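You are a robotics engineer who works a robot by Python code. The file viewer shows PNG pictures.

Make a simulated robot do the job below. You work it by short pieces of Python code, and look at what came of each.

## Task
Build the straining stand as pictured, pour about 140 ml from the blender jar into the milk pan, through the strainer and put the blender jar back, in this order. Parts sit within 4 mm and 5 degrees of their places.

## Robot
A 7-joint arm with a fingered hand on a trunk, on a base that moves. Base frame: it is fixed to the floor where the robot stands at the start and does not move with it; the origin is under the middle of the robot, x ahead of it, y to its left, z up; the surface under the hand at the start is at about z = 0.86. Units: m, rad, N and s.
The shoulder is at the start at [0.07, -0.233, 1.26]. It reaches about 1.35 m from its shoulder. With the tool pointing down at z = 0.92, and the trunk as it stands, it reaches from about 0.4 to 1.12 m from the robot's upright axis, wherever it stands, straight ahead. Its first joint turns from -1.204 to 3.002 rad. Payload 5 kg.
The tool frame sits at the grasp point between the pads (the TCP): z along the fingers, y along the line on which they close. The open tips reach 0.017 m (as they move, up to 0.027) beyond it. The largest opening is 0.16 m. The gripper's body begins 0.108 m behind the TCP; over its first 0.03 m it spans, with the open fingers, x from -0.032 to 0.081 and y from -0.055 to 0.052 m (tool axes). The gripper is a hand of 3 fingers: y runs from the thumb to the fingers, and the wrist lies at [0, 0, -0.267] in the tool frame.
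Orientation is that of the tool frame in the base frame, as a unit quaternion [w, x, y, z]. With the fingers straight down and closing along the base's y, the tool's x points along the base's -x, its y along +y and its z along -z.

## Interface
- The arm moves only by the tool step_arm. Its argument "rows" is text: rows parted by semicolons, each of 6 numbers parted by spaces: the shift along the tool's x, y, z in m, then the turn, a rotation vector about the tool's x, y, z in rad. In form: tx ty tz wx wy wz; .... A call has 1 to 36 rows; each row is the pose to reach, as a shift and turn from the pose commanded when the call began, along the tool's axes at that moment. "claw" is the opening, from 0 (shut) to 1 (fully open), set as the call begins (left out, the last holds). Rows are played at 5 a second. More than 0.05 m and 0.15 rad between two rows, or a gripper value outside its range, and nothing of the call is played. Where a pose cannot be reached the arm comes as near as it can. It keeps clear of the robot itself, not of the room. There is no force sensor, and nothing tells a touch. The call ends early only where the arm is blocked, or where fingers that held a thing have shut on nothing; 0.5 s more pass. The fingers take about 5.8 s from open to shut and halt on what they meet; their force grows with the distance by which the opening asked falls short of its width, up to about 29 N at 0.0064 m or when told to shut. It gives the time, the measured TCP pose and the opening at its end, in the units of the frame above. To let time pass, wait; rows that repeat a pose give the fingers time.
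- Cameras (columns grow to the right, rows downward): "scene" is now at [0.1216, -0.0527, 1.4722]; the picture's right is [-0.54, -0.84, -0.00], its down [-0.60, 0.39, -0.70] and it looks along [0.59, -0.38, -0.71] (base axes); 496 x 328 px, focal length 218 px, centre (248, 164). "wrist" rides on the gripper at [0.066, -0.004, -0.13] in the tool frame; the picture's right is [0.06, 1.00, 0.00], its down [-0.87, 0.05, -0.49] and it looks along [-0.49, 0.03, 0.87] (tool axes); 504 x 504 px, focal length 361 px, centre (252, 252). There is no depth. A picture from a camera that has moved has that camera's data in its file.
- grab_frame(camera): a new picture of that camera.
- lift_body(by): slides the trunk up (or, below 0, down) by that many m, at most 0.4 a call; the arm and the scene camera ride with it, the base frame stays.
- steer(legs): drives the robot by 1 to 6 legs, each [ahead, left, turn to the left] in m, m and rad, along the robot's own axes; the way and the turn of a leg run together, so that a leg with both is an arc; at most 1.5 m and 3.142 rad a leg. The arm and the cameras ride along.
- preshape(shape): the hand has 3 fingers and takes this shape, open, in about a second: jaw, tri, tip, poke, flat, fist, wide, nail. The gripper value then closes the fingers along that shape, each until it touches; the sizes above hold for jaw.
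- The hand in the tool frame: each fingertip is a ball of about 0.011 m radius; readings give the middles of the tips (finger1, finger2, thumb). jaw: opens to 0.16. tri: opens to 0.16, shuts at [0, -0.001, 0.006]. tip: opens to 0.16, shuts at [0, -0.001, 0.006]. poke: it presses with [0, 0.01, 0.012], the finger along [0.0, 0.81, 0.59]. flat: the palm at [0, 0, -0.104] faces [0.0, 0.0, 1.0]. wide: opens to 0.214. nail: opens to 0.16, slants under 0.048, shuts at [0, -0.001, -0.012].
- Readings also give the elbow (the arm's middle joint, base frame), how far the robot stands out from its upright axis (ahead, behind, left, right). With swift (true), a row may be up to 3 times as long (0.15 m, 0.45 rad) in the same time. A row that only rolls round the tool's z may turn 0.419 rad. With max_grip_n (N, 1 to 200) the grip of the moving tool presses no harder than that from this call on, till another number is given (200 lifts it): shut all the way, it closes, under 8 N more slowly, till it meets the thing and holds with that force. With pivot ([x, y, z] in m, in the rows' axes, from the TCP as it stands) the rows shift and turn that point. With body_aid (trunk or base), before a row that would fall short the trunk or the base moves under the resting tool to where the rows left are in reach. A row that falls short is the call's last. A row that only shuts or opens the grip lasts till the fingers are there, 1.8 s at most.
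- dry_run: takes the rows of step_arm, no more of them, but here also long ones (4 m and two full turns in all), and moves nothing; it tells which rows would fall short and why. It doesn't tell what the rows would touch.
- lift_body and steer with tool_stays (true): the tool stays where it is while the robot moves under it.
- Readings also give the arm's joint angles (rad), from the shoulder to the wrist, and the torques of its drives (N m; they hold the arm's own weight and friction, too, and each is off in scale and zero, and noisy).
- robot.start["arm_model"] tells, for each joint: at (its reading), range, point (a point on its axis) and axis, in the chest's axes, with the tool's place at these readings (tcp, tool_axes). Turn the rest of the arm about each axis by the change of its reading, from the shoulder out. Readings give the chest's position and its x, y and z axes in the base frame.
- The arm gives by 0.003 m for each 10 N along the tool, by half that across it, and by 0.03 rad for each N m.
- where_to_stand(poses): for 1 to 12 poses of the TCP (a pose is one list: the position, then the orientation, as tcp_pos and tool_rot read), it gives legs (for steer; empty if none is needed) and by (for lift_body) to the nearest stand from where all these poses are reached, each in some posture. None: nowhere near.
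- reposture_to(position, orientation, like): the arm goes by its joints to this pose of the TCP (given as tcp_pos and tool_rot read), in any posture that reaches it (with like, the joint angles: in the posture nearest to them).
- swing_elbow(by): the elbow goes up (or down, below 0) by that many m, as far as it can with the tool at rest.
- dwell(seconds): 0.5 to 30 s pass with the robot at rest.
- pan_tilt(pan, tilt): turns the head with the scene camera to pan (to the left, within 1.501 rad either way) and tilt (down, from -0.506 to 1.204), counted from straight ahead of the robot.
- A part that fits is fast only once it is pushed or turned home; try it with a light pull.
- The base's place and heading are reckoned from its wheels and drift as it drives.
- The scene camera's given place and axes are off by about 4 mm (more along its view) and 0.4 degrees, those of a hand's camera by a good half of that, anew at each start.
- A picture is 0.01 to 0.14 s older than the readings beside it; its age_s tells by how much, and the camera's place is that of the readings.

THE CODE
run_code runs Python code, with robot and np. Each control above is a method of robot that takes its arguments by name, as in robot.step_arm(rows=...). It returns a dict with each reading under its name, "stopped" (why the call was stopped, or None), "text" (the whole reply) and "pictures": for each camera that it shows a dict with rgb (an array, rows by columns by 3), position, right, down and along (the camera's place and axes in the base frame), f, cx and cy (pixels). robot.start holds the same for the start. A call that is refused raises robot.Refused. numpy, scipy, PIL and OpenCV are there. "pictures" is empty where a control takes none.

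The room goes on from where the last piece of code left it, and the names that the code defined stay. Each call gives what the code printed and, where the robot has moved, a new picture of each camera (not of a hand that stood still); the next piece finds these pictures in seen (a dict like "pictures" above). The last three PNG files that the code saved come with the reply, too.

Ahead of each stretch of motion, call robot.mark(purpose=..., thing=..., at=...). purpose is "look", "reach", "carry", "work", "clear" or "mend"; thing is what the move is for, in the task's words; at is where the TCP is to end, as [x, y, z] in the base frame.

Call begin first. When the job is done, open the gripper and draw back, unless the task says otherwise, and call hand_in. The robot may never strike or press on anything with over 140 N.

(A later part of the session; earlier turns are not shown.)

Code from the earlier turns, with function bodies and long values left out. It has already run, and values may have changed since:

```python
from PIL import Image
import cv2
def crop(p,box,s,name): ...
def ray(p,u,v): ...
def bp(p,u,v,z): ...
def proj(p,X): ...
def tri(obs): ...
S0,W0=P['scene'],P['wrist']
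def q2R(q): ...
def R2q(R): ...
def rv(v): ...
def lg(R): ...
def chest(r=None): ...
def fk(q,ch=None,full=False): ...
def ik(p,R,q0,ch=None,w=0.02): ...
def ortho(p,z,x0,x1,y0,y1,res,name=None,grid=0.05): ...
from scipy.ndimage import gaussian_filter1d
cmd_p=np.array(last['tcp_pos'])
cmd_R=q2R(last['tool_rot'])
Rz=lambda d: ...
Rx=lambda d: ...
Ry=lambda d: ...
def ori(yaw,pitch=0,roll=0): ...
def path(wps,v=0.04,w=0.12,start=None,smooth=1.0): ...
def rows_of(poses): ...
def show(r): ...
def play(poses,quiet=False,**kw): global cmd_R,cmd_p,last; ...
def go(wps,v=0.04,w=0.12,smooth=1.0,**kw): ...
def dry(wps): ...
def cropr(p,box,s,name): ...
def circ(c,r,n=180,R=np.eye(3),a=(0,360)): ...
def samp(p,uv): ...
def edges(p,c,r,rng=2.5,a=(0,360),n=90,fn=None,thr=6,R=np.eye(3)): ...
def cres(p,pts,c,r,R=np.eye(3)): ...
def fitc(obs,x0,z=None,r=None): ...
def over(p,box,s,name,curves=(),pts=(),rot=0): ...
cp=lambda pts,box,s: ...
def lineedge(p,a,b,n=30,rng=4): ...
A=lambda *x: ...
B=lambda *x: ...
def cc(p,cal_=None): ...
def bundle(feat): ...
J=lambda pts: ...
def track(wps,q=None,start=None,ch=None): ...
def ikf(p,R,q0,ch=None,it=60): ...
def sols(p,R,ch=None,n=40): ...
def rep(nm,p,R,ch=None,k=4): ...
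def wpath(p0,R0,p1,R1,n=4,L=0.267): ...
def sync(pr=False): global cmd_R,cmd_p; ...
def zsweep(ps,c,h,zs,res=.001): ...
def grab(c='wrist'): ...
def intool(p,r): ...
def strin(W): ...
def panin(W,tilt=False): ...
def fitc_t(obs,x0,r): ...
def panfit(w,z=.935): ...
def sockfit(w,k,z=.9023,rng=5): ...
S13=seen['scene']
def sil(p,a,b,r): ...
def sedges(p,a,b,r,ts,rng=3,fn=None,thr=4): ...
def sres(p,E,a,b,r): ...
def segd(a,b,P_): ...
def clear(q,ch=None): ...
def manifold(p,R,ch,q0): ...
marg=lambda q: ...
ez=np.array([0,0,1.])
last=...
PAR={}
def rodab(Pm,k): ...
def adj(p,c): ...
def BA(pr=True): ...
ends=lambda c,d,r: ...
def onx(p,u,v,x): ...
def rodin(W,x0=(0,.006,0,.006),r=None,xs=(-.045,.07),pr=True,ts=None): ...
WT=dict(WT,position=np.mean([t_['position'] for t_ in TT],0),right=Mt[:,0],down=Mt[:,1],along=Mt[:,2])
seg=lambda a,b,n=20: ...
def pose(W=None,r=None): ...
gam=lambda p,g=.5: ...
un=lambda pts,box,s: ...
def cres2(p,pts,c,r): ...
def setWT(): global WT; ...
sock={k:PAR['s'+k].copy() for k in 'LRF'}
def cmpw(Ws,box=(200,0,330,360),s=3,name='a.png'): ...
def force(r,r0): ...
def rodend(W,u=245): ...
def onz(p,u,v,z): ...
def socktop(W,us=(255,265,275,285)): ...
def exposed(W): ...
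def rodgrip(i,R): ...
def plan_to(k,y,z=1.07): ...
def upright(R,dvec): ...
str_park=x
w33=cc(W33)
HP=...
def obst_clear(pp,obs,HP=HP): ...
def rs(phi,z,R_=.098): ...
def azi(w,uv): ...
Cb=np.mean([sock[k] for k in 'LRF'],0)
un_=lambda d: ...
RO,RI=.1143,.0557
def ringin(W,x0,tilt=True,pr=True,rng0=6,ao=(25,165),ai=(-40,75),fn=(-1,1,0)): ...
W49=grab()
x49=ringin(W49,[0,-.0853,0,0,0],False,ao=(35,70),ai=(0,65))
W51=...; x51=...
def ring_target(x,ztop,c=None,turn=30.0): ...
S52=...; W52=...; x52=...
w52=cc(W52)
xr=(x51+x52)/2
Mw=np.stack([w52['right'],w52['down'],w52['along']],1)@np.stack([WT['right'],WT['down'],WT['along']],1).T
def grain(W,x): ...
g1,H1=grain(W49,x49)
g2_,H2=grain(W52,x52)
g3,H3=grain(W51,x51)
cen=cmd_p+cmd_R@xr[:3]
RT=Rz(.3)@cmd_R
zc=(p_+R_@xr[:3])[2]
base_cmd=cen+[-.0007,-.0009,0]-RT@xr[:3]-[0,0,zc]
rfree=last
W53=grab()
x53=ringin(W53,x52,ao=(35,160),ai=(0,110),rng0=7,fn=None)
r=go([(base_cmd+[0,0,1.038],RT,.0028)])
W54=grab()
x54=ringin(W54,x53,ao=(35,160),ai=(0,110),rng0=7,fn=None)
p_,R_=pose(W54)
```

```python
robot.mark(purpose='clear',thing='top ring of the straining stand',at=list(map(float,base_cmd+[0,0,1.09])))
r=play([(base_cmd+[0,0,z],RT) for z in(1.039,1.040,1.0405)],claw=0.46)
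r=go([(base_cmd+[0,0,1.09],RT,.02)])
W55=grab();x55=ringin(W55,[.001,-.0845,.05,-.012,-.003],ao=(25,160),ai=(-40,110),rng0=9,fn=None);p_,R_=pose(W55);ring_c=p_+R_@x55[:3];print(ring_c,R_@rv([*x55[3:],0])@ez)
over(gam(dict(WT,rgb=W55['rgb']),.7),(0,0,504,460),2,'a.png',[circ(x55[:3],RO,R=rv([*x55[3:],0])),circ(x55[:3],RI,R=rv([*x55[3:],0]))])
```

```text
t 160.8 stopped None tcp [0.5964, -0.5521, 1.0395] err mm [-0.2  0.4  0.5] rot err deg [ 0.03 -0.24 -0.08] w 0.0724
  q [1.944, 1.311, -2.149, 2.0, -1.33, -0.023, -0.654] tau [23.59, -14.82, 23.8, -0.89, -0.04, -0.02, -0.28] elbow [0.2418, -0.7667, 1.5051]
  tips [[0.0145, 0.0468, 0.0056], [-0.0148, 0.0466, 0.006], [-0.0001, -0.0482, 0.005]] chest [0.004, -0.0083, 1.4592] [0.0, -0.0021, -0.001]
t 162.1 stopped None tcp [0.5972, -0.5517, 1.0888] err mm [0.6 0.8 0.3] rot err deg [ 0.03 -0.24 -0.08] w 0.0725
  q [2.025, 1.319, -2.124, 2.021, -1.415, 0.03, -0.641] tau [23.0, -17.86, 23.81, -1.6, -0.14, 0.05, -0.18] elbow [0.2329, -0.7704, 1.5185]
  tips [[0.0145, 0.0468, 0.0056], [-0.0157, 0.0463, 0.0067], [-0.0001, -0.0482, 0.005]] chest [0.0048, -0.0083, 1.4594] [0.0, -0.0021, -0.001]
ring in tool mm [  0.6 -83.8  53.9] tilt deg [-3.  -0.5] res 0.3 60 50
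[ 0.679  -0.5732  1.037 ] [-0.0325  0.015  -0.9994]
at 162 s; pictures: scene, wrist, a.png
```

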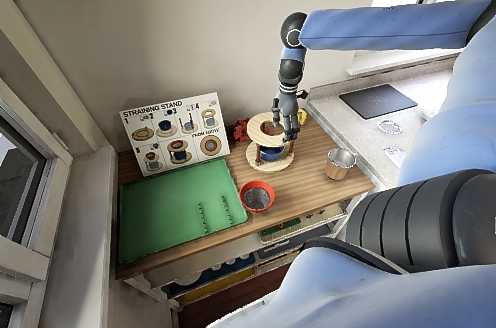

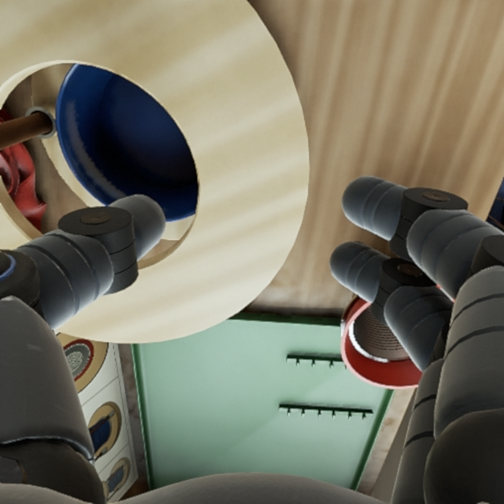

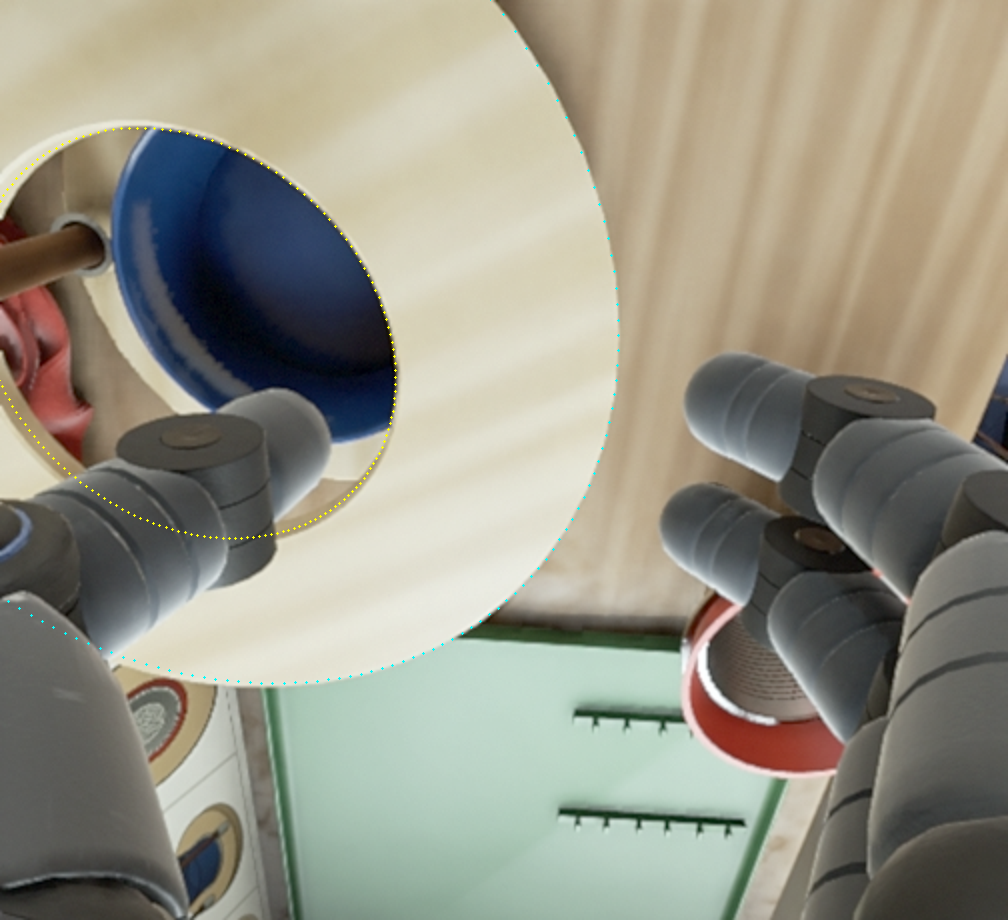

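```python
x=ringin(W55,[.001,-.0845,.05,-.013,-.003],tilt=False,ao=(25,160),ai=(60,110),rng0=9,fn=None);print(p_+R_@x[:3])
w0=cc(W0)
x=np.array([.408,-.737,.982,.057])
for z in(.972,.982,.992): print('rim',fitc([(w0,J([(298,230),(380,10),(375,480),(520,620),(660,658),(830,595),(930,450),(953,310),(900,140),(805,5)]))],x,z=z))
print('handle',bp(w0,89,26,.955),bp(w0,119,35,.96))
JC=np.array([.408,-.737])
for yaw,pitch,dzc in((-45,70,.004),(-60,70,.004),(-80,90,-.035),(-80,70,.004),(77,70,.004)):
    R=ori(yaw,pitch,180);rep('jar %d %d'%(yaw,pitch),np.r_[JC,.938]-R@[0,0,dzc],R,k=5)
for yaw in(-30,-10,20):
    R=rv(np.r_[un_(yaw),0]*np.radians(-70))@ori(yaw,70,180);rep('pour %d'%yaw,np.r_[Cb-.075*un_(yaw+90),1.15],R,k=4)
ims=[np.array(Image.fromarray(S_['rgb']).crop(b).resize((500,550),Image.BICUBIC)) for S_,b in((S0,(342,120,392,175)),(S13,(342,120,392,175)),(S52,(315,137,365,192)))]
Image.fromarray(np.hstack(ims)).save('a.png')
```

```text
ring in tool mm [  0.9 -83.7  50.6] tilt deg [-0.74 -0.17] res 0.11 60 50
[ 0.6788 -0.5734  1.0404]
rim (array([ 0.4063, -0.7383,  0.972 ,  0.0581]), 0.34, 10)
rim (array([ 0.4061, -0.7364,  0.982 ,  0.0568]), 0.34, 10)
rim (array([ 0.4059, -0.7345,  0.992 ,  0.0555]), 0.34, 10)
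handle [ 0.3873 -0.8332  0.955 ] [ 0.3938 -0.8     0.96  ]
jar -45 70 19
     [-0.14 -0.28  1.2   2.19 -0.51 -0.61  1.76] el [ 0.01 -0.11  0.91] j5 [ 0.16 -0.5   1.01]
     [-0.52 -0.02  0.76  2.2  -0.05 -0.58  1.94] el [-0.18 -0.25  0.96] j5 [ 0.15 -0.51  1.01]
     [ 0.76 -0.17  2.23  2.15 -1.47 -0.83  1.47] el [ 0.44 -0.17  1.04] j5 [ 0.17 -0.49  0.99]
     [-0.89  1.28 -0.34  2.15  1.42 -0.82  2.44] el [-0.04 -0.77  1.32] j5 [ 0.14 -0.54  1.01]
     [ 1.51  0.43  2.56  2.19  0.53 -1.77 -1.39] el [ 0.57 -0.49  1.4 ] j5 [ 0.27 -0.58  1.11]
jar -60 70 21
     [-0.04 -0.38  1.08  2.21 -0.02 -0.63  1.43] el [ 0.07 -0.05  0.93] j5 [ 0.24 -0.43  1.01]
     [-0.67  0.83 -0.13  2.16  1.44 -0.87  1.94] el [-0.13 -0.65  1.14] j5 [ 0.22 -0.46  0.99]
     [-0.42  1.33 -0.35  2.17 -1.43 -1.84 -1.2 ] el [ 0.05 -0.78  1.31] j5 [ 0.34 -0.55  1.1 ]
     [ 2.97  1.71  2.46  2.18 -1.25 -1.81 -1.24] el [ 0.08 -0.79  1.35] j5 [ 0.33 -0.55  1.1 ]
     [ 1.43  1.46 -2.45  2.19 -0.89 -1.76 -1.35] el [ 0.16 -0.79  1.42] j5 [ 0.32 -0.55  1.11]
jar -80 90 16
     [-0.2  -0.11  0.55  1.95  0.84 -0.1   1.47] el [-0.01 -0.19  0.9 ] j5 [ 0.35 -0.42  0.93]
     [-0.07 -0.28  0.78  1.96  0.58 -0.04  1.37] el [ 0.06 -0.1   0.91] j5 [ 0.35 -0.42  0.93]
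     [-0.34  0.24  0.18  1.91  1.3  -0.28  1.61] el [-0.07 -0.37  0.93] j5 [ 0.35 -0.42  0.91]
     [ 0.97 -0.35  2.23  1.95 -0.75 -0.08  0.83] el [ 0.5  -0.07  1.14] j5 [ 0.36 -0.42  0.93]
     [ 1.17 -0.14  2.56  1.93 -1.1  -0.19  0.71] el [ 0.57 -0.18  1.21] j5 [ 0.37 -0.42  0.93]
jar -80 70 22
     [-0.05 -0.28  0.71  2.14  0.79 -0.49  1.17] el [ 0.07 -0.1   0.91] j5 [ 0.36 -0.39  1.02]
     [-0.46  0.81  0.17  2.12 -1.29 -2.01 -1.83] el [-0.06 -0.65  1.1 ] j5 [ 0.35 -0.55  1.09]
     [ 1.3  -0.24  2.48  2.15 -0.71 -0.48  0.64] el [ 0.6  -0.12  1.28] j5 [ 0.38 -0.39  1.04]
     [ 2.85  1.75  2.56  2.16 -0.14 -1.88 -2.2 ] el [ 0.07 -0.78  1.34] j5 [ 0.32 -0.55  1.09]
     [ 1.42  1.39 -2.56  2.16  0.45 -1.9  -2.41] el [ 0.19 -0.78  1.41] j5 [ 0.31 -0.55  1.08]
jar 77 70 22
     [ 0.57  1.44 -1.8   1.05  1.45  1.46 -2.85] el [ 0.13 -0.79  1.36] j5 [ 0.26 -0.98  1.01]
     [ 0.5   1.48 -1.27  1.12 -1.24  1.44  1.14] el [ 0.12 -0.79  1.39] j5 [ 0.39 -0.98  1.11]
     [ 2.97  1.59  2.45  1.25 -0.65  1.45  1.65] el [ 0.1  -0.8   1.42] j5 [ 0.35 -0.96  1.12]
     [ 1.66  1.58 -2.57  1.27 -0.46  1.45  1.81] el [ 0.09 -0.8   1.43] j5 [ 0.33 -0.96  1.12]
     [ 0.19  1.59 -1.21  1.29  0.07  1.45  2.24] el [ 0.09 -0.8   1.44] j5 [ 0.3  -0.96  1.1 ]
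pour -30 23
     [ 0.02 -0.08  0.41  2.27  0.59 -0.68 -0.1 ] el [ 0.12 -0.21  0.9 ] j5 [ 0.43 -0.36  1.14]
     [ 0.24 -0.4   0.76  2.27  0.19 -0.65 -0.23] el [ 0.22 -0.04  0.95] j5 [ 0.44 -0.36  1.14]
     [-0.07  0.7  -0.24  2.24  1.46 -0.83  0.1 ] el [ 0.08 -0.59  1.02] j5 [ 0.43 -0.37  1.12]
     [ 1.63 -0.28  2.57  2.25 -1.25 -0.79 -0.64] el [ 0.62 -0.1   1.46] j5 [ 0.46 -0.35  1.15]
pour -10 27
     [-0.   -0.02  0.74  2.24 -0.33 -0.75  0.52] el [ 0.1  -0.25  0.9 ] j5 [ 0.36 -0.49  1.13]
     [ 0.54 -0.36  1.36  2.23 -0.93 -0.84  0.27] el [ 0.35 -0.07  1.  ] j5 [ 0.37 -0.48  1.12]
     [ 0.89  1.49 -1.76  2.21  1.3  -0.92  1.15] el [ 0.13 -0.79  1.4 ] j5 [ 0.35 -0.54  1.14]
     [-1.02  2.57 -0.2   2.23 -0.78 -1.68 -2.16] el [ 0.49 -0.55  1.67] j5 [ 0.48 -0.48  1.25]
pour 20 29
     [ 0.12  0.2   0.99  2.02 -1.2  -0.42  0.97] el [ 0.16 -0.38  0.92] j5 [ 0.35 -0.67  1.16]
     [-0.73  1.08  0.44  2.07  0.1  -0.2   1.43] el [-0.07 -0.74  1.25] j5 [ 0.35 -0.67  1.18]
     [ 1.6  -0.02  2.22  2.06 -0.29 -1.99 -1.64] el [ 0.64 -0.26  1.45] j5 [ 0.48 -0.57  1.21]
     [ 2.73  1.34  2.57  2.04  0.94 -0.34  1.74] el [ 0.14 -0.79  1.55] j5 [ 0.35 -0.68  1.19]
at 162 s; pictures: a.png
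```

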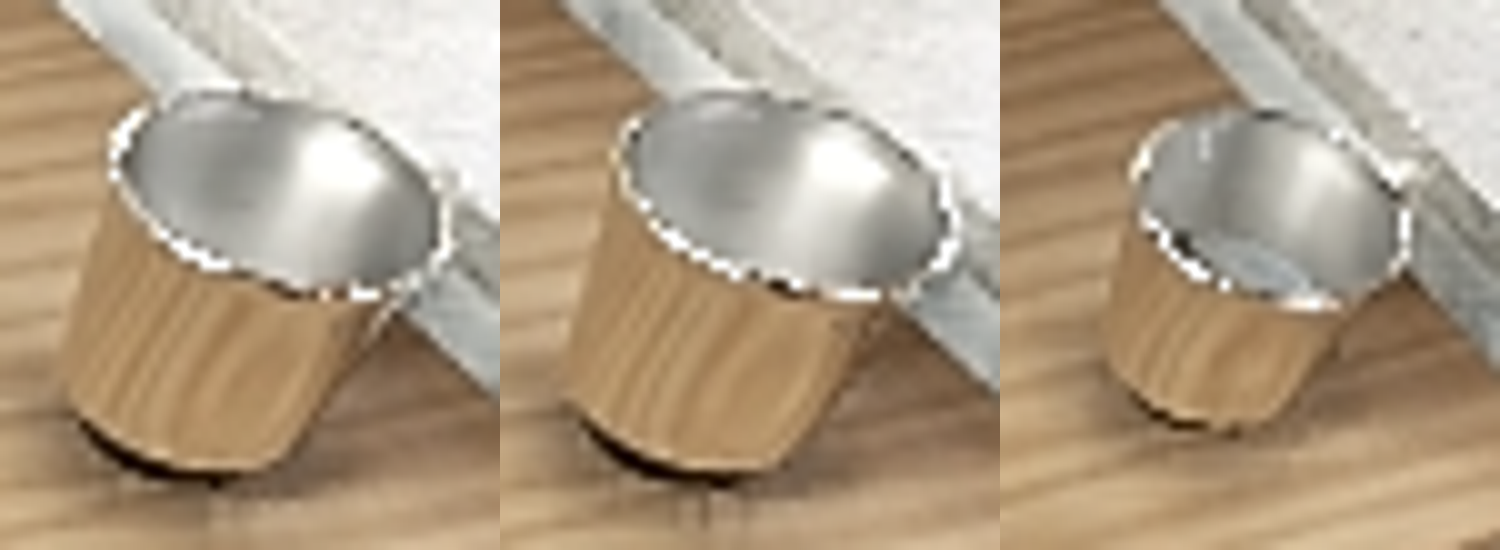

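```python
ring_c=np.array([.6785,-.5733,1.0402]);sp=str_park[:2]
R1,R2=ori(15),ori(-45)
a=[([*(sp+[.03,-.04]),1.07],ori(25)),([*sp,1.0],R1,.025)]
b=[([*sp,.949],R1),([*sp,1.0],R1),([.53,-.39,1.145],ori(-5)),([*ring_c[:2],1.15],R2),([*ring_c[:2],1.07],R2)]
d=dry(a+b)
if 'every row' in d['text']:
    robot.mark(purpose='reach',thing='strainer',at=[*map(float,sp),.949])
    r=go(a,v=.03,w=.09,claw=1.0)
    W56=grab();w56=cc(W56);x=str_park.copy()
    for k in range(3):x,e,n=fitc([(w56,edges(w56,x[:3],x[3],7-2*k,fn=(-1,1,0)))],x,r=.0685)
    print(x,e,n,pose(W56)[0]);x56=x
```

```text
every row is in reach
fingertips at the last pose, as now bent (base frame): [[0.701, -0.53, 1.065], [0.722, -0.551, 1.064], [0.645, -0.607, 1.066]]
t 165.7 stopped None tcp [0.4783, -0.3438, 1.002] err mm [-1.4 -2.4  2. ] rot err deg [-0.13  0.1  -0.18] w 0.1583
  q [1.812, 1.093, -2.149, 2.402, -1.246, -0.192, 0.986] tau [25.22, -7.03, 18.4, 2.82, -0.03, 0.07, -0.22] elbow [0.352, -0.7168, 1.5094]
  tips [[0.0151, 0.0906, 0.0062], [-0.0153, 0.0913, 0.0064], [-0.0004, -0.0924, 0.0044]] chest [0.0057, -0.007, 1.4584] [0.0, -0.0021, -0.001]
[ 0.4806 -0.3418  0.9526  0.0685] 0.29 90 [ 0.4787 -0.3429  1.0022]
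at 166 s; pictures: scene, wrist
```

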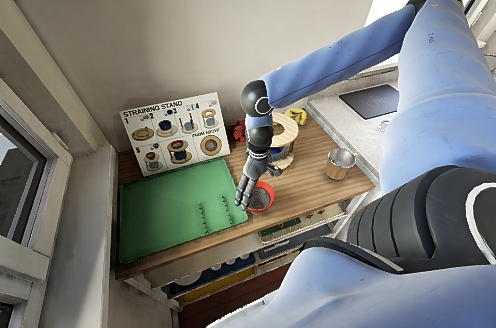

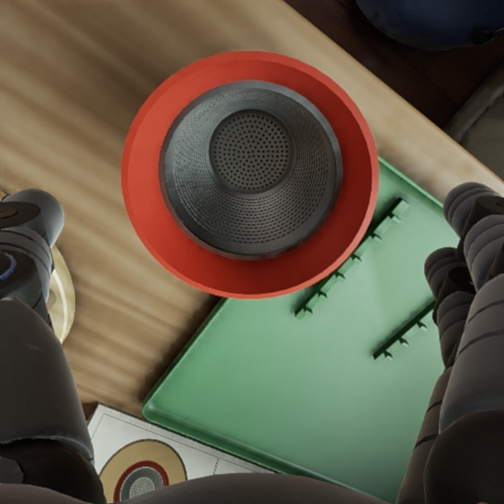

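```python
def strin(W,x0=(0,0,-.003)):
    p=dict(WT,rgb=W['rgb']);x=np.array([*x0,.0685])
    for k in range(3): x,e,n=fitc([(p,edges(p,x[:3],x[3],9-3*k,fn=(-1,1,0)))],x,r=.0685)
    y,e=fitc_t([(p,edges(p,x[:3],x[3],5,fn=(-1,1,0)))],[*x[:3],0,0],.0685);print('strainer in tool',(y[:3]*1e3).round(1),np.degrees(y[3:]).round(1),e);return y
p_,R_=pose(W56);g=np.r_[x56[:2],.9488]+R1@[0,.001,0]-.7*(p_-cmd_p)
r=go([(g,R1,.015)]);y=strin(grab())
if np.linalg.norm(y[:2])<.005:
    r=play([(cmd_p,cmd_R)],claw=0.73,max_grip_n=9);W57=grab();y57=strin(W57)
    robot.mark(purpose='carry',thing='strainer',at=[*map(float,ring_c[:2]),1.071])
    if .12<r['gripper_width']<.135:
        r=go([(cmd_p+[0,0,.05],R1,.015)]);W58=grab();y58=strin(W58)
```

```text
t 167.1 stopped None tcp [0.4816, -0.3407, 0.9492] err mm [ 0.7 -0.9  1.9] rot err deg [-0.14  0.21 -0.07] w 0.1583
  q [1.721, 1.061, -2.183, 2.342, -1.169, -0.278, 0.942] tau [25.86, -4.51, 18.22, 4.72, -0.01, -0.05, -0.21] elbow [0.3718, -0.7077, 1.4812]
  tips [[0.0151, 0.0906, 0.0062], [-0.0153, 0.0913, 0.0064], [-0.0004, -0.0924, 0.0044]] chest [0.0049, -0.0067, 1.4588] [0.0, -0.0021, -0.001]
strainer in tool [ 2.  -2.3 -4.1] [-0.3 -0.5] 0.12
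t 168.7 stopped None tcp [0.4819, -0.3405, 0.9492] err mm [ 1.  -0.7  1.9] rot err deg [-0.13  0.1  -0.07] w 0.1242
  q [1.721, 1.061, -2.183, 2.342, -1.169, -0.278, 0.942] tau [25.41, -4.02, 18.17, 4.31, -0.03, 0.03, -0.3] elbow [0.3718, -0.7077, 1.4812]
  tips [[0.0152, 0.0699, 0.0067], [-0.0151, 0.0699, 0.0069], [0.0004, -0.078, 0.0048]] chest [0.005, -0.0066, 1.4588] [0.0, -0.0021, -0.001]
strainer in tool [ 2.5 -0.5 -4.3] [-0.5 -0.5] 0.15
t 170.2 stopped None tcp [0.4807, -0.3387, 0.9995] err mm [-0.2  1.1  2.2] rot err deg [ 0.    0.   -0.07] w 0.124
  q [1.805, 1.08, -2.15, 2.396, -1.237, -0.195, 0.99] tau [25.34, -7.55, 18.33, 3.24, -0.08, 0.07, -0.31] elbow [0.3581, -0.7151, 1.5058]
  tips [[0.0152, 0.0699, 0.0067], [-0.0151, 0.0699, 0.0069], [0.0004, -0.078, 0.0048]] chest [0.0046, -0.0074, 1.4576] [0.0, -0.0021, -0.001]
strainer in tool [ 2.4 -0.4 -4.6] [-0.2 -0.4] 0.18
at 170 s; pictures: scene, wrist
```

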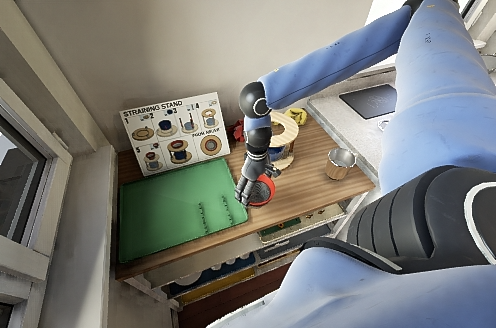

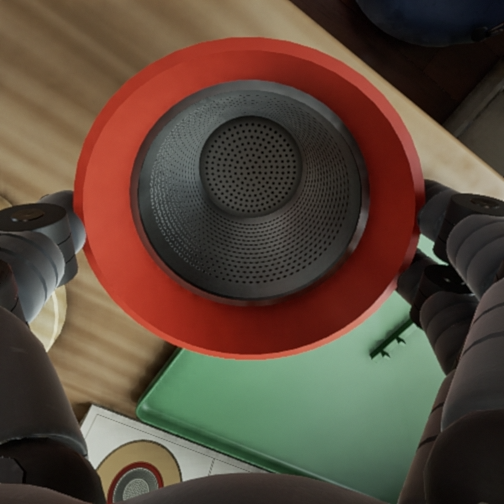

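```python
t=np.r_[ring_c[:2],0]-R2@[y58[0],y58[1],0]
a=[([.505,-.365,1.11],ori(5)),([.55,-.42,1.15],ori(-12)),(t+[0,0,1.15],R2),(t+[0,0,1.11],R2,.012)]
d=dry(a+[(t+[0,0,1.066],R2)])
if 'every row' in d['text']:
    r=go(a,v=.03,w=.08)
    W59=grab();y59=strin(W59);w59=cc(W59)
    x=np.r_[ring_c,RO]
    for k in range(3):
        E=np.vstack([edges(w59,x[:3],RO,7-2*k,a=a_,n=40).reshape(-1,2) for a_ in((-85,-5),(65,115),(155,205))]);x,e,n=fitc([(w59,E)],x,r=RO)
    print('ring',x,e,n,fitc_t([(w59,E)],[*x[:3],0,0],RO));x59=x
    Mw=np.stack([w59['right'],w59['down'],w59['along']],1)@np.stack([WT['right'],WT['down'],WT['along']],1).T
    sc=w59['position']+Mw@(y59[:3]-WT['position']);print('strainer',sc)
    over(w59,(0,0,504,504),2,'a.png',[circ(x[:3],RO)])
```

```text
every row is in reach
fingertips at the last pose, as now bent (base frame): [[0.719, -0.515, 1.06], [0.741, -0.536, 1.06], [0.625, -0.63, 1.062]]
t 174.7 stopped None tcp [0.6812, -0.5749, 1.1102] err mm [ 0.7 -0.1  0.2] rot err deg [0.26 0.02 0.18] w 0.1237
  q [2.051, 1.185, -2.178, 1.798, -1.377, 0.131, 1.354] tau [27.98, -18.16, 25.9, -3.04, -0.03, -0.07, -0.29] elbow [0.292, -0.7415, 1.5518]
  tips [[0.0152, 0.0699, 0.0067], [-0.0151, 0.0699, 0.0069], [0.0004, -0.078, 0.0048]] chest [0.005, -0.0089, 1.4601] [0.0, -0.0021, -0.001]
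strainer in tool [ 2.4 -0.3 -4.5] [-0.1 -0.4] 0.16
ring [ 0.6766 -0.5715  1.0396  0.1143] 0.12 43 (array([ 0.6763, -0.5715,  1.0397, -0.0013, -0.009 ]), 0.12)
strainer [ 0.6777 -0.5714  1.1161]
at 175 s; pictures: scene, wrist, a.png
```

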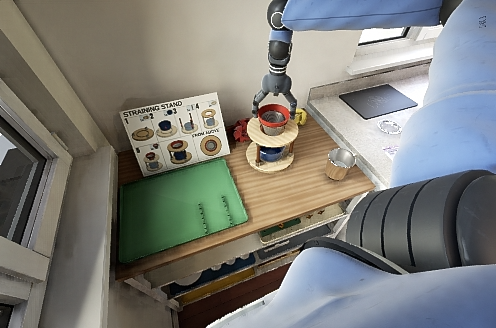

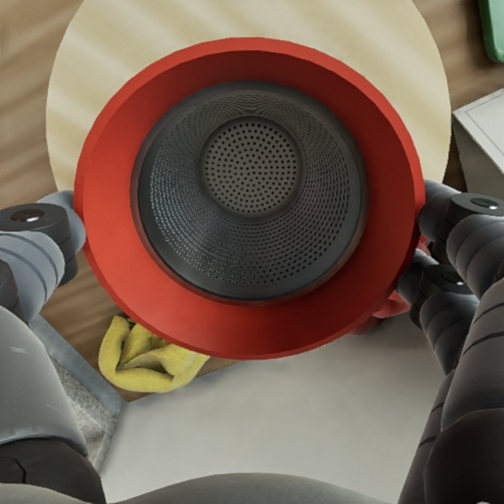

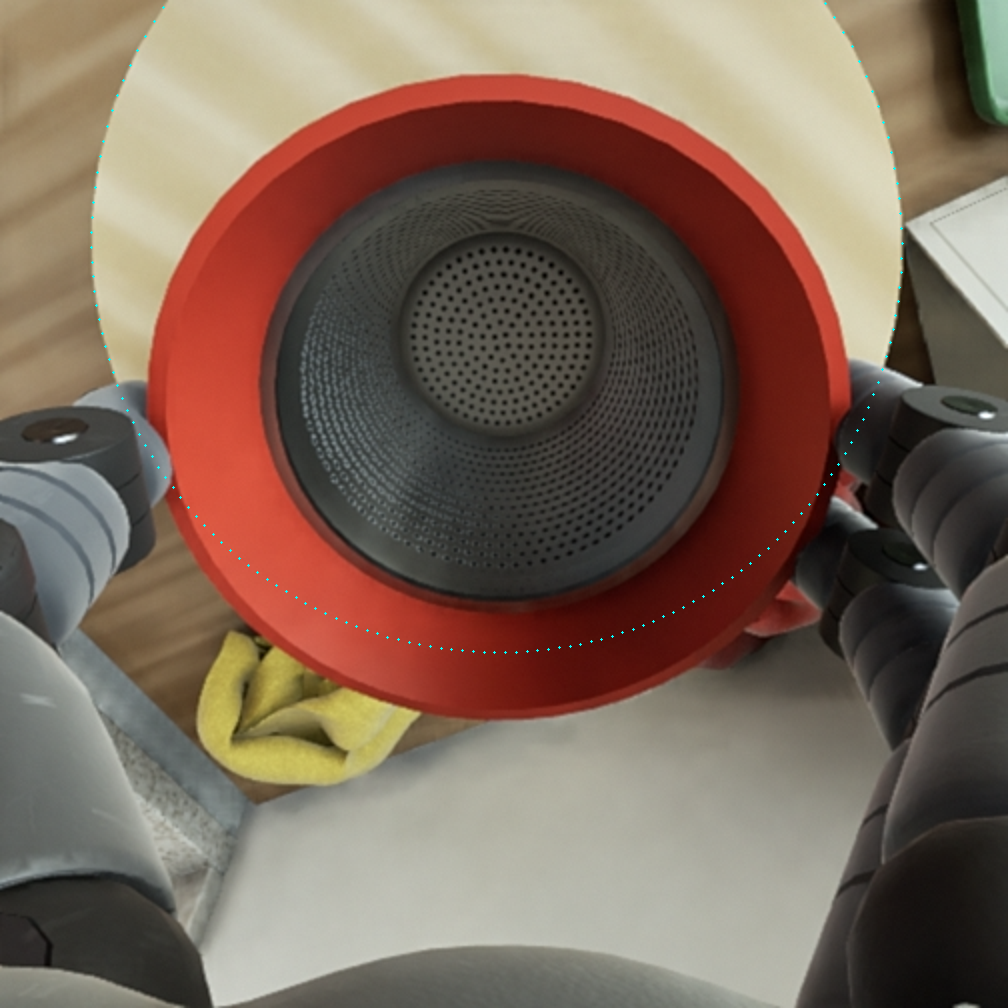

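```python
def hz(w,uv,c):
    d=ray(w,*uv);t_=(np.array(c)-w['position'][:2])@d[:2]/(d[:2]@d[:2]);X=w['position']+t_*d;return round(X[2],4),round(np.linalg.norm(X[:2]-c),4)
bx=(320,0,504,100)
hs=[hz(w33,un(uv,bx,7),x56[:2]) for uv in((242,125),(1185,207),(222,360),(1125,415),(277,385),(1050,425))];print(hs)
drop=(hs[0][0]+hs[1][0]-hs[2][0]-hs[3][0])/2;zt=1.040+drop-.0045;print(drop,zt)
t=cmd_p*[1,1,0]+[*(x59[:2]-sc[:2]),0];rfree=last
r=go([(t+[0,0,zt+.01],R2,.01),(t+[0,0,zt-.001],R2,.004)])
W60=grab();y60=strin(W60);print(force(r,rfree))
```

```text
[(np.float64(0.952), np.float64(0.0679)), (np.float64(0.9527), np.float64(0.0677)), (np.float64(0.9233), np.float64(0.0609)), (np.float64(0.9243), np.float64(0.0639)), (np.float64(0.9207), np.float64(0.0532)), (np.float64(0.9222), np.float64(0.0532))]
0.02855000000000002 1.0640500000000002
t 177.0 stopped None tcp [0.6807, -0.5767, 1.0634] err mm [ 1.2 -1.9  0.3] rot err deg [0.15 0.06 0.18] w 0.1236
  q [1.972, 1.183, -2.178, 1.785, -1.312, 0.091, 1.349] tau [28.33, -15.51, 24.75, -2.52, -0.08, -0.04, -0.23] elbow [0.3007, -0.7438, 1.5334]
  tips [[0.0152, 0.0699, 0.0067], [-0.0151, 0.0699, 0.0069], [0.0004, -0.078, 0.0048]] chest [0.0048, -0.0089, 1.4601] [0.0, -0.0021, -0.001]
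strainer in tool [ 2.4 -0.3 -4.5] [ 0.3 -0.1] 0.1
[0.2 0.  1. ]
at 177 s; pictures: scene, wrist
```

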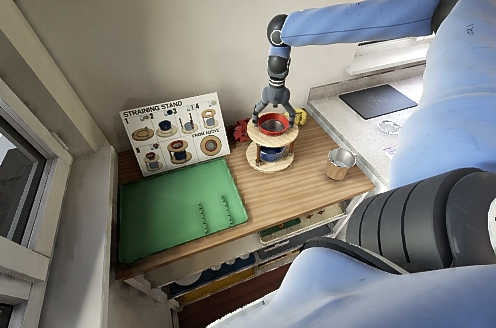

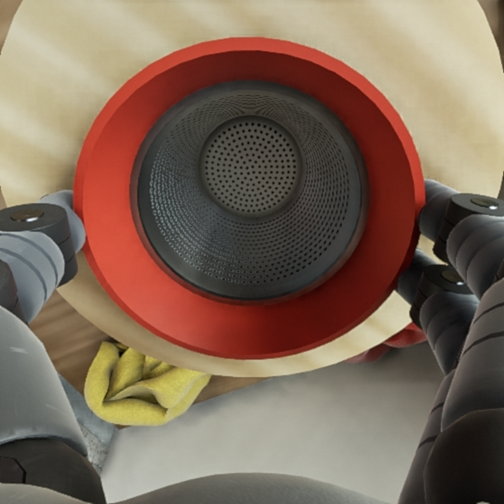

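```python
def both(W,zr):
    p=dict(WT,rgb=W['rgb']);x=np.array([.002,0,zr,RO])
    for k in range(3):
        E=np.vstack([edges(p,x[:3],RO,8-3*k,a=a_,n=40).reshape(-1,2) for a_ in((140,220),(50,80),(280,310))]);x,e,n=fitc([(p,E)],x,r=RO)
    print('ring in tool',(x[:3]*1e3).round(1),e,n);return x
x=both(W60,.024)
if np.linalg.norm(x[:2]-y60[:2])<.0022:
    robot.mark(purpose='clear',thing='strainer',at=[*map(float,t[:2]),1.13])
    r=play([(cmd_p-[0,0,.0005],R2)],claw=1.0)
    r=go([(t+[0,0,1.13],R2,.02)])
    W61=grab();y61=strin(W61,(0.002,0,.062));x61=both(W61,.09);p_,R_=pose(W61);print(p_+R_@y61[:3],p_+R_@x61[:3])
```

```text
ring in tool [ 3.2 -0.  23.9] 0.19 59
t 178.3 stopped None tcp [0.6803, -0.5759, 1.062] err mm [ 0.8 -1.1 -0.6] rot err deg [0.26 0.02 0.18] w 0.1596
  q [1.972, 1.185, -2.178, 1.787, -1.309, 0.089, 1.349] tau [28.07, -15.31, 24.54, -2.52, -0.07, 0.02, -0.26] elbow [0.2996, -0.7402, 1.5367]
  tips [[0.0155, 0.0902, 0.0071], [-0.0151, 0.0897, 0.0071], [0.0003, -0.0919, 0.0056]] chest [0.0048, -0.009, 1.4601] [0.0, -0.0021, -0.001]
t 179.9 stopped None tcp [0.6794, -0.5761, 1.1301] err mm [-0.1 -1.3  0.1] rot err deg [ 0.21 -0.09  0.18] w 0.1596
  q [2.066, 1.19, -2.152, 1.799, -1.415, 0.141, 1.349] tau [27.61, -19.3, 25.14, -3.37, -0.12, 0.08, -0.2] elbow [0.2887, -0.7424, 1.5565]
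  tips [[0.0155, 0.0902, 0.0071], [-0.0151, 0.0908, 0.0064], [0.0003, -0.0919, 0.0056]] chest [0.006, -0.0081, 1.4596] [0.0, -0.0021, -0.001]
strainer in tool [ 2.2  0.1 61.9] [0.6 0.1] 0.08
ring in tool [ 3.1  0.5 90.6] 0.11 120
[ 0.6781 -0.5743  1.068 ] [ 0.6777 -0.5733  1.0393]
at 180 s; pictures: scene, wrist
```

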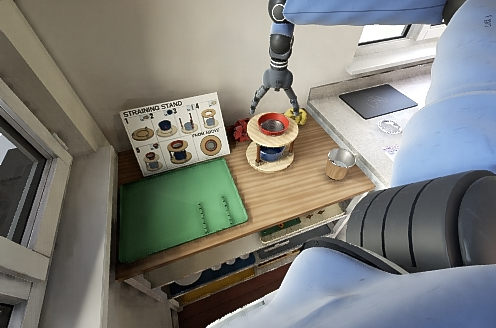

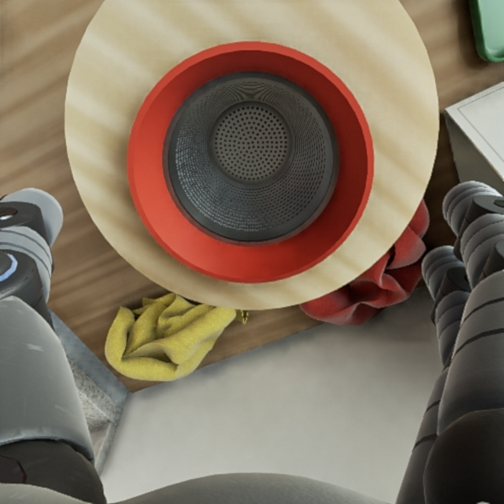

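```python
SC=np.array([.678,-.574,1.068])
a=[([.56,-.62,1.135],ori(108,5,180)),([.42,-.715,1.09],ori(78,18,180))]
b=[([.39,-.81,1.04],ori(78,50,180)),([.406,-.74,.94],ori(78,58,180))]
qq=np.array(last['joint angles'])
for w_ in a+b:
    qq,e=ikf(np.array(w_[0]),w_[1],qq);print(qq.round(2),e)
d=dry(a+b)
if 'every row' in d['text']:
    robot.mark(purpose='reach',thing='blender jar',at=[.406,-.74,.94])
    r=go(a,v=.035,w=.1);W62=grab();S62=grab('scene')
    Image.fromarray(W62['rgb']).resize((1260,1260),Image.BICUBIC).save('a.png')
```

```text
[ 2.5   1.41 -2.54  1.93 -1.46  0.19  1.72] 1.2063431741866747e-06
[ 1.64  1.83 -1.67  1.89 -1.46  0.28  1.85] 1.4260950070006166e-05
[ 1.43  1.69 -1.84  1.25 -1.47  0.99  1.2 ] 8.413832880391084e-05
[ 1.42  1.63 -2.14  1.35 -0.91  1.17  1.52] 6.422893832736228e-05
would fall short: row 2, 3, 4 (row 2: joint 3, 5 at its end (1 is at the shoulder); short by 0.17 m and 0.541 rad; another posture of the arm reaches the last pose; with body_aid the robot looks for a place from which the rows are in reach)
fingertips at the last pose, as now bent (base frame): [[0.497, -0.745, 0.95], [0.493, -0.762, 0.925], [0.317, -0.717, 0.938]]
at 180 s; pictures: scene, wrist
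```

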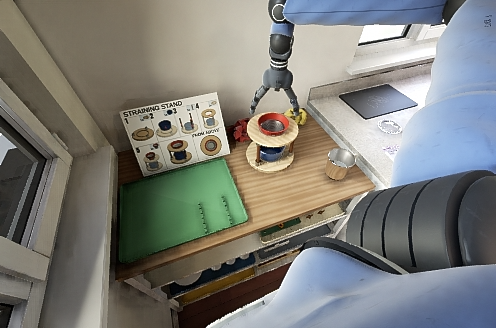

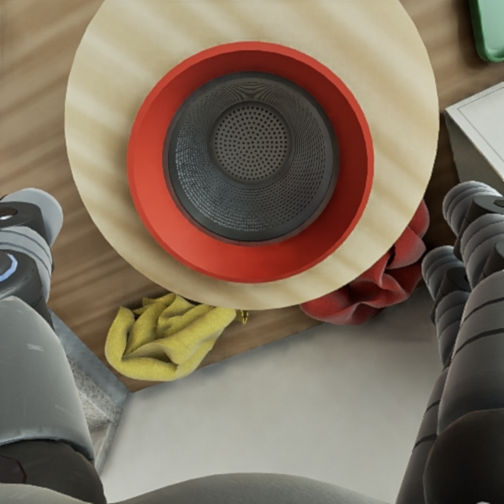

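```python
def best(p,R,q0,ch=None):
    M=manifold(p,R,ch or chest(),q0)
    if not M:return None
    return max(M,key=lambda q:min(marg(q),.5)-.08*np.linalg.norm(q-np.array(q0)))
qg0=[1.0,1.5,-1.7,1.3,-.8,1.2,1.6]
for dz in(0,.08):
    ch=(chest()[0]+[0,0,dz],chest()[1]);print('trunk',dz)
    for nm,p_,R_ in[('look25',[.42,-.73,1.08],ori(70,25,180)),('look35',[.41,-.75,1.07],ori(70,35,180)),('pre',[.39,-.80,1.0],ori(78,58,180)),('grasp',[.406,-.74,.94],ori(78,58,180)),('lift',[.45,-.74,1.14],ori(70,58,180))]:
        q=best(p_,R_,qg0,ch);print(' ',nm,None if q is None else (q.round(2),round(marg(q),2)))
    for nm,yaw,az in(('left',50,140),('left',20,110),('right',78,-12),('fwd',50,50),('fwd',75,75)):
        for th in(0,75):
            R_=rv(np.r_[un_(az+90),0]*np.radians(th))@ori(yaw,58,180);p_=np.r_[SC[:2]-(.13 if th==0 else .045)*un_(az),1.15]
            q=best(p_,R_,qg0,ch);print(' ',nm,yaw,th,None if q is None else (q.round(2),round(marg(q),2)))
```

```text
trunk 0
  look25 (array([ 0.68,  1.93, -1.13,  1.86, -0.91,  0.55,  2.03]), np.float64(0.56))
  look35 (array([ 0.88,  1.89, -1.33,  1.73, -0.93,  0.72,  1.9 ]), np.float64(0.53))
  pre (array([ 0.12,  1.7 , -0.96,  1.28, -0.82,  1.35,  1.53]), np.float64(0.64))
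  grasp (array([ 0.95,  1.63, -1.72,  1.36, -0.79,  1.19,  1.6 ]), np.float64(0.67))
  lift (array([ 1.01,  1.83, -1.41,  1.56, -0.95,  1.14,  1.85]), np.float64(0.52))
  left 50 0 (array([ 0.7 ,  1.47, -0.82,  1.48, -0.71,  0.67,  2.5 ]), np.float64(0.51))
  left 50 75 (array([ 1.16,  1.68, -1.84,  1.97,  0.49,  0.09,  1.58]), np.float64(0.54))
  left 20 0 (array([ 2.29,  1.82, -2.35,  1.83, -0.56,  0.14,  2.84]), np.float64(0.16))
  left 20 75 (array([ 0.94,  1.61, -1.74,  2.18,  0.83, -0.61,  1.4 ]), np.float64(0.33))
  right 78 0 (array([ 1.21,  1.69, -1.45,  1.83, -0.85,  0.91,  2.15]), np.float64(0.62))
  right 78 75 None
  fwd 50 0 (array([ 1.49,  1.81, -1.73,  1.76, -0.58,  0.73,  2.5 ]), np.float64(0.5))
  fwd 50 75 (array([ 2.25,  0.98, -2.51,  1.77, -1.46,  0.21,  2.87]), np.float64(0.01))
  fwd 75 0 (array([ 1.92,  1.45, -2.16,  1.28, -1.17,  1.11,  1.78]), np.float64(0.29))
  fwd 75 75 (array([ 2.26,  1.02, -2.49,  1.82, -1.43,  0.08,  2.48]), np.float64(0.04))
trunk 0.08
  look25 (array([ 0.95,  1.83, -1.42,  1.81, -0.93,  0.45,  1.96]), np.float64(0.53))
  look35 (array([ 1.03,  1.82, -1.56,  1.68, -0.87,  0.67,  1.86]), np.float64(0.59))
  pre (array([ 1.18,  1.53, -2.02,  1.12, -1.01,  1.32,  1.32]), np.float64(0.46))
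  grasp (array([ 0.82,  1.53, -1.76,  1.27, -0.5 ,  1.22,  1.74]), np.float64(0.79))
  lift (array([ 1.11,  1.77, -1.62,  1.51, -0.84,  1.12,  1.84]), np.float64(0.63))
  left 50 0 (array([ 0.8 ,  1.44, -1.08,  1.44, -0.54,  0.69,  2.5 ]), np.float64(0.5))
  left 50 75 (array([ 0.96,  1.58, -1.8 ,  1.87,  0.66,  0.1 ,  1.56]), np.float64(0.64))
  left 20 0 (array([ 2.06,  1.73, -2.41,  1.78, -0.27,  0.16,  2.86]), np.float64(0.14))
  left 20 75 (array([ 0.86,  1.5 , -1.8 ,  2.07,  0.99, -0.57,  1.35]), np.float64(0.44))
  right 78 0 (array([ 1.21,  1.64, -1.6 ,  1.78, -0.73,  0.88,  2.11]), np.float64(0.74))
  right 78 75 None
  fwd 50 0 (array([ 1.39,  1.76, -1.83,  1.72, -0.38,  0.72,  2.5 ]), np.float64(0.5))
  fwd 50 75 (array([ 2.1 ,  1.  , -2.47,  1.75, -1.39,  0.13,  2.89]), np.float64(0.08))
  fwd 75 0 (array([ 1.62,  1.43, -2.  ,  1.25, -1.  ,  1.13,  1.81]), np.float64(0.47))
  fwd 75 75 (array([ 2.13,  1.02, -2.49,  1.8 , -1.33,  0.01,  2.5 ]), np.float64(0.08))
at 180 s; pictures: none, as the robot has not moved
```

```python
OB={'ring':(SC[:2],.115,1.041),'str':(SC[:2],.069,1.069),'jar':(JC,.058,.985)}
HPo=np.vstack([HP,[[x_,y_,.017] for x_ in(-.027,.027) for y_ in(-.104,-.08,.08,.104)]])
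q0=np.array(last['joint angles']);done=False
for pl,Rl in(([.42,-.73,1.08],ori(70,25,180)),([.41,-.75,1.07],ori(70,35,180))):
  for qq0 in([1.0,1.8,-1.4,1.8,-.9,.5,2.],[1.6,1.8,-1.9,1.8,-.9,.5,2.]):
    q1=best(pl,Rl,qq0);dp=cmd_p-fk(q0)[0]
    a=[(fk(q0+(q1-q0)*t_)[0]+dp*(1-t_),fk(q0+(q1-q0)*t_)[1]) for t_ in np.linspace(0,1,7)[1:]]
    a=[(np.r_[p_[:2],max(p_[2],1.135-.055*((i+1)/6)**2)],R_) for i,(p_,R_) in enumerate(a)]
    c_=obst_clear(path(a,v=.01),OB,HPo);print(q1.round(2),[w_[0].round(2) for w_ in a],c_)
    d=dry(a+[([.39,-.80,1.0],ori(78,58,180)),([.406,-.74,.94],ori(78,58,180))])
    if 'every row' in d['text'] and min(c_.values())>.03: done=True;break
  if done:break
if done:
    robot.mark(purpose='reach',thing='blender jar',at=[.406,-.74,.94])
    r=go(a,v=.03,w=.09);W62=grab();S62=grab('scene')
    Image.fromarray(W62['rgb']).resize((1260,1260),Image.BICUBIC).save('a.png')
```

```text
[ 0.77  1.91 -1.17  1.86 -0.96  0.53  2.01] [array([ 0.64, -0.56,  1.13]), array([ 0.59, -0.57,  1.13]), array([ 0.54, -0.6 ,  1.12]), array([ 0.5 , -0.64,  1.11]), array([ 0.45, -0.69,  1.1 ]), array([ 0.42, -0.73,  1.08])] {'ring': 0.048, 'str': 0.029, 'jar': 0.069}
every row is in reach
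fingertips at the last pose, as now bent (base frame): [[0.497, -0.745, 0.95], [0.493, -0.762, 0.925], [0.317, -0.717, 0.938]]
[ 0.75  1.92 -1.16  1.86 -0.95  0.54  2.01] [array([ 0.64, -0.56,  1.13]), array([ 0.59, -0.57,  1.13]), array([ 0.54, -0.6 ,  1.12]), array([ 0.5 , -0.64,  1.11]), array([ 0.45, -0.69,  1.1 ]), array([ 0.42, -0.73,  1.08])] {'ring': 0.048, 'str': 0.03, 'jar': 0.069}
every row is in reach
fingertips at the last pose, as now bent (base frame): [[0.497, -0.745, 0.95], [0.493, -0.762, 0.925], [0.317, -0.717, 0.938]]
[ 0.86  1.9  -1.32  1.74 -0.92  0.73  1.9 ] [array([ 0.64, -0.56,  1.13]), array([ 0.59, -0.57,  1.13]), array([ 0.55, -0.6 ,  1.12]), array([ 0.5 , -0.65,  1.11]), array([ 0.45, -0.7 ,  1.1 ]), array([ 0.41, -0.75,  1.08])] {'ring': 0.047, 'str': 0.029, 'jar': 0.068}
every row is in reach
fingertips at the last pose, as now bent (base frame): [[0.497, -0.745, 0.95], [0.493, -0.762, 0.925], [0.317, -0.717, 0.938]]
[ 0.85  1.9  -1.32  1.74 -0.91  0.73  1.91] [array([ 0.64, -0.56,  1.13]), array([ 0.59, -0.57,  1.13]), array([ 0.55, -0.6 ,  1.12]), array([ 0.5 , -0.65,  1.11]), array([ 0.45, -0.7 ,  1.1 ]), array([ 0.41, -0.75,  1.08])] {'ring': 0.047, 'str': 0.029, 'jar': 0.068}
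every row is in reach
fingertips at the last pose, as now bent (base frame): [[0.497, -0.745, 0.95], [0.493, -0.762, 0.925], [0.317, -0.717, 0.938]]
at 180 s; pictures: scene, wrist
```

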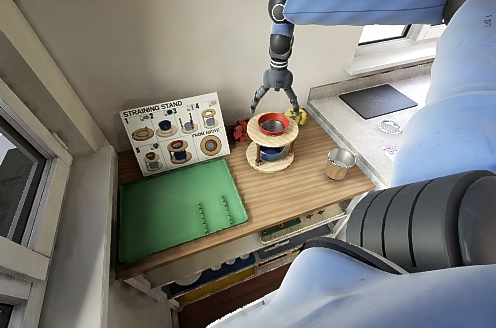

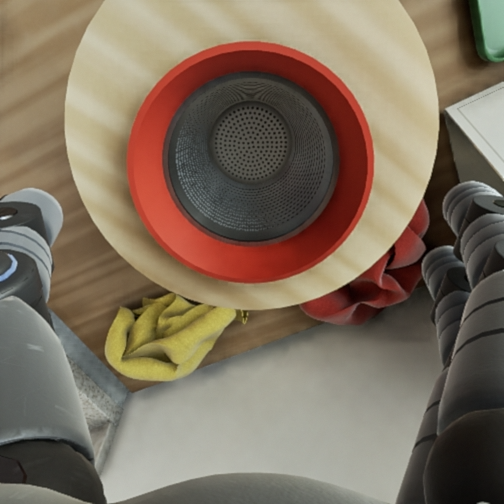

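```python
pl,Rl=[.42,-.73,1.08],ori(70,25,180);q1=best(pl,Rl,[1.0,1.8,-1.4,1.8,-.9,.5,2.])
a=[(fk(q0+(q1-q0)*t_)[0]+dp*(1-t_),fk(q0+(q1-q0)*t_)[1]) for t_ in np.linspace(0,1,7)[1:]]
a=[(np.r_[p_[:2],1.143-.063*((i+1)/6)**2.5],R_) for i,(p_,R_) in enumerate(a)]
d=dry(a+[([.39,-.80,1.0],ori(78,58,180)),([.406,-.74,.94],ori(78,58,180))])
if 'every row' in d['text']:
    robot.mark(purpose='reach',thing='blender jar',at=[.406,-.74,.94])
    r=go(a,v=.03,w=.09);W62=grab();S62=grab('scene')
    Image.fromarray(W62['rgb']).resize((1260,1260),Image.BICUBIC).save('a.png')
```

```text
every row is in reach
fingertips at the last pose, as now bent (base frame): [[0.497, -0.745, 0.95], [0.493, -0.762, 0.925], [0.317, -0.717, 0.938]]
t 183.8 stopped None tcp [0.42, -0.7294, 1.0842] err mm [0.  0.6 4.2] rot err deg [-0.    0.21 -0.14] w 0.1596
  q [1.433, 1.861, -1.559, 1.845, -1.297, 0.412, 1.936] tau [6.58, 6.25, 25.07, -0.3, 0.24, 0.53, -0.16] elbow [-0.0523, -0.7852, 1.4776]
  tips [[0.0155, 0.0902, 0.0071], [-0.0151, 0.0908, 0.0064], [0.0003, -0.0919, 0.0056]] chest [0.002, -0.0105, 1.4589] [0.0, -0.0021, -0.001]
at 184 s; pictures: scene, wrist, a.png
```

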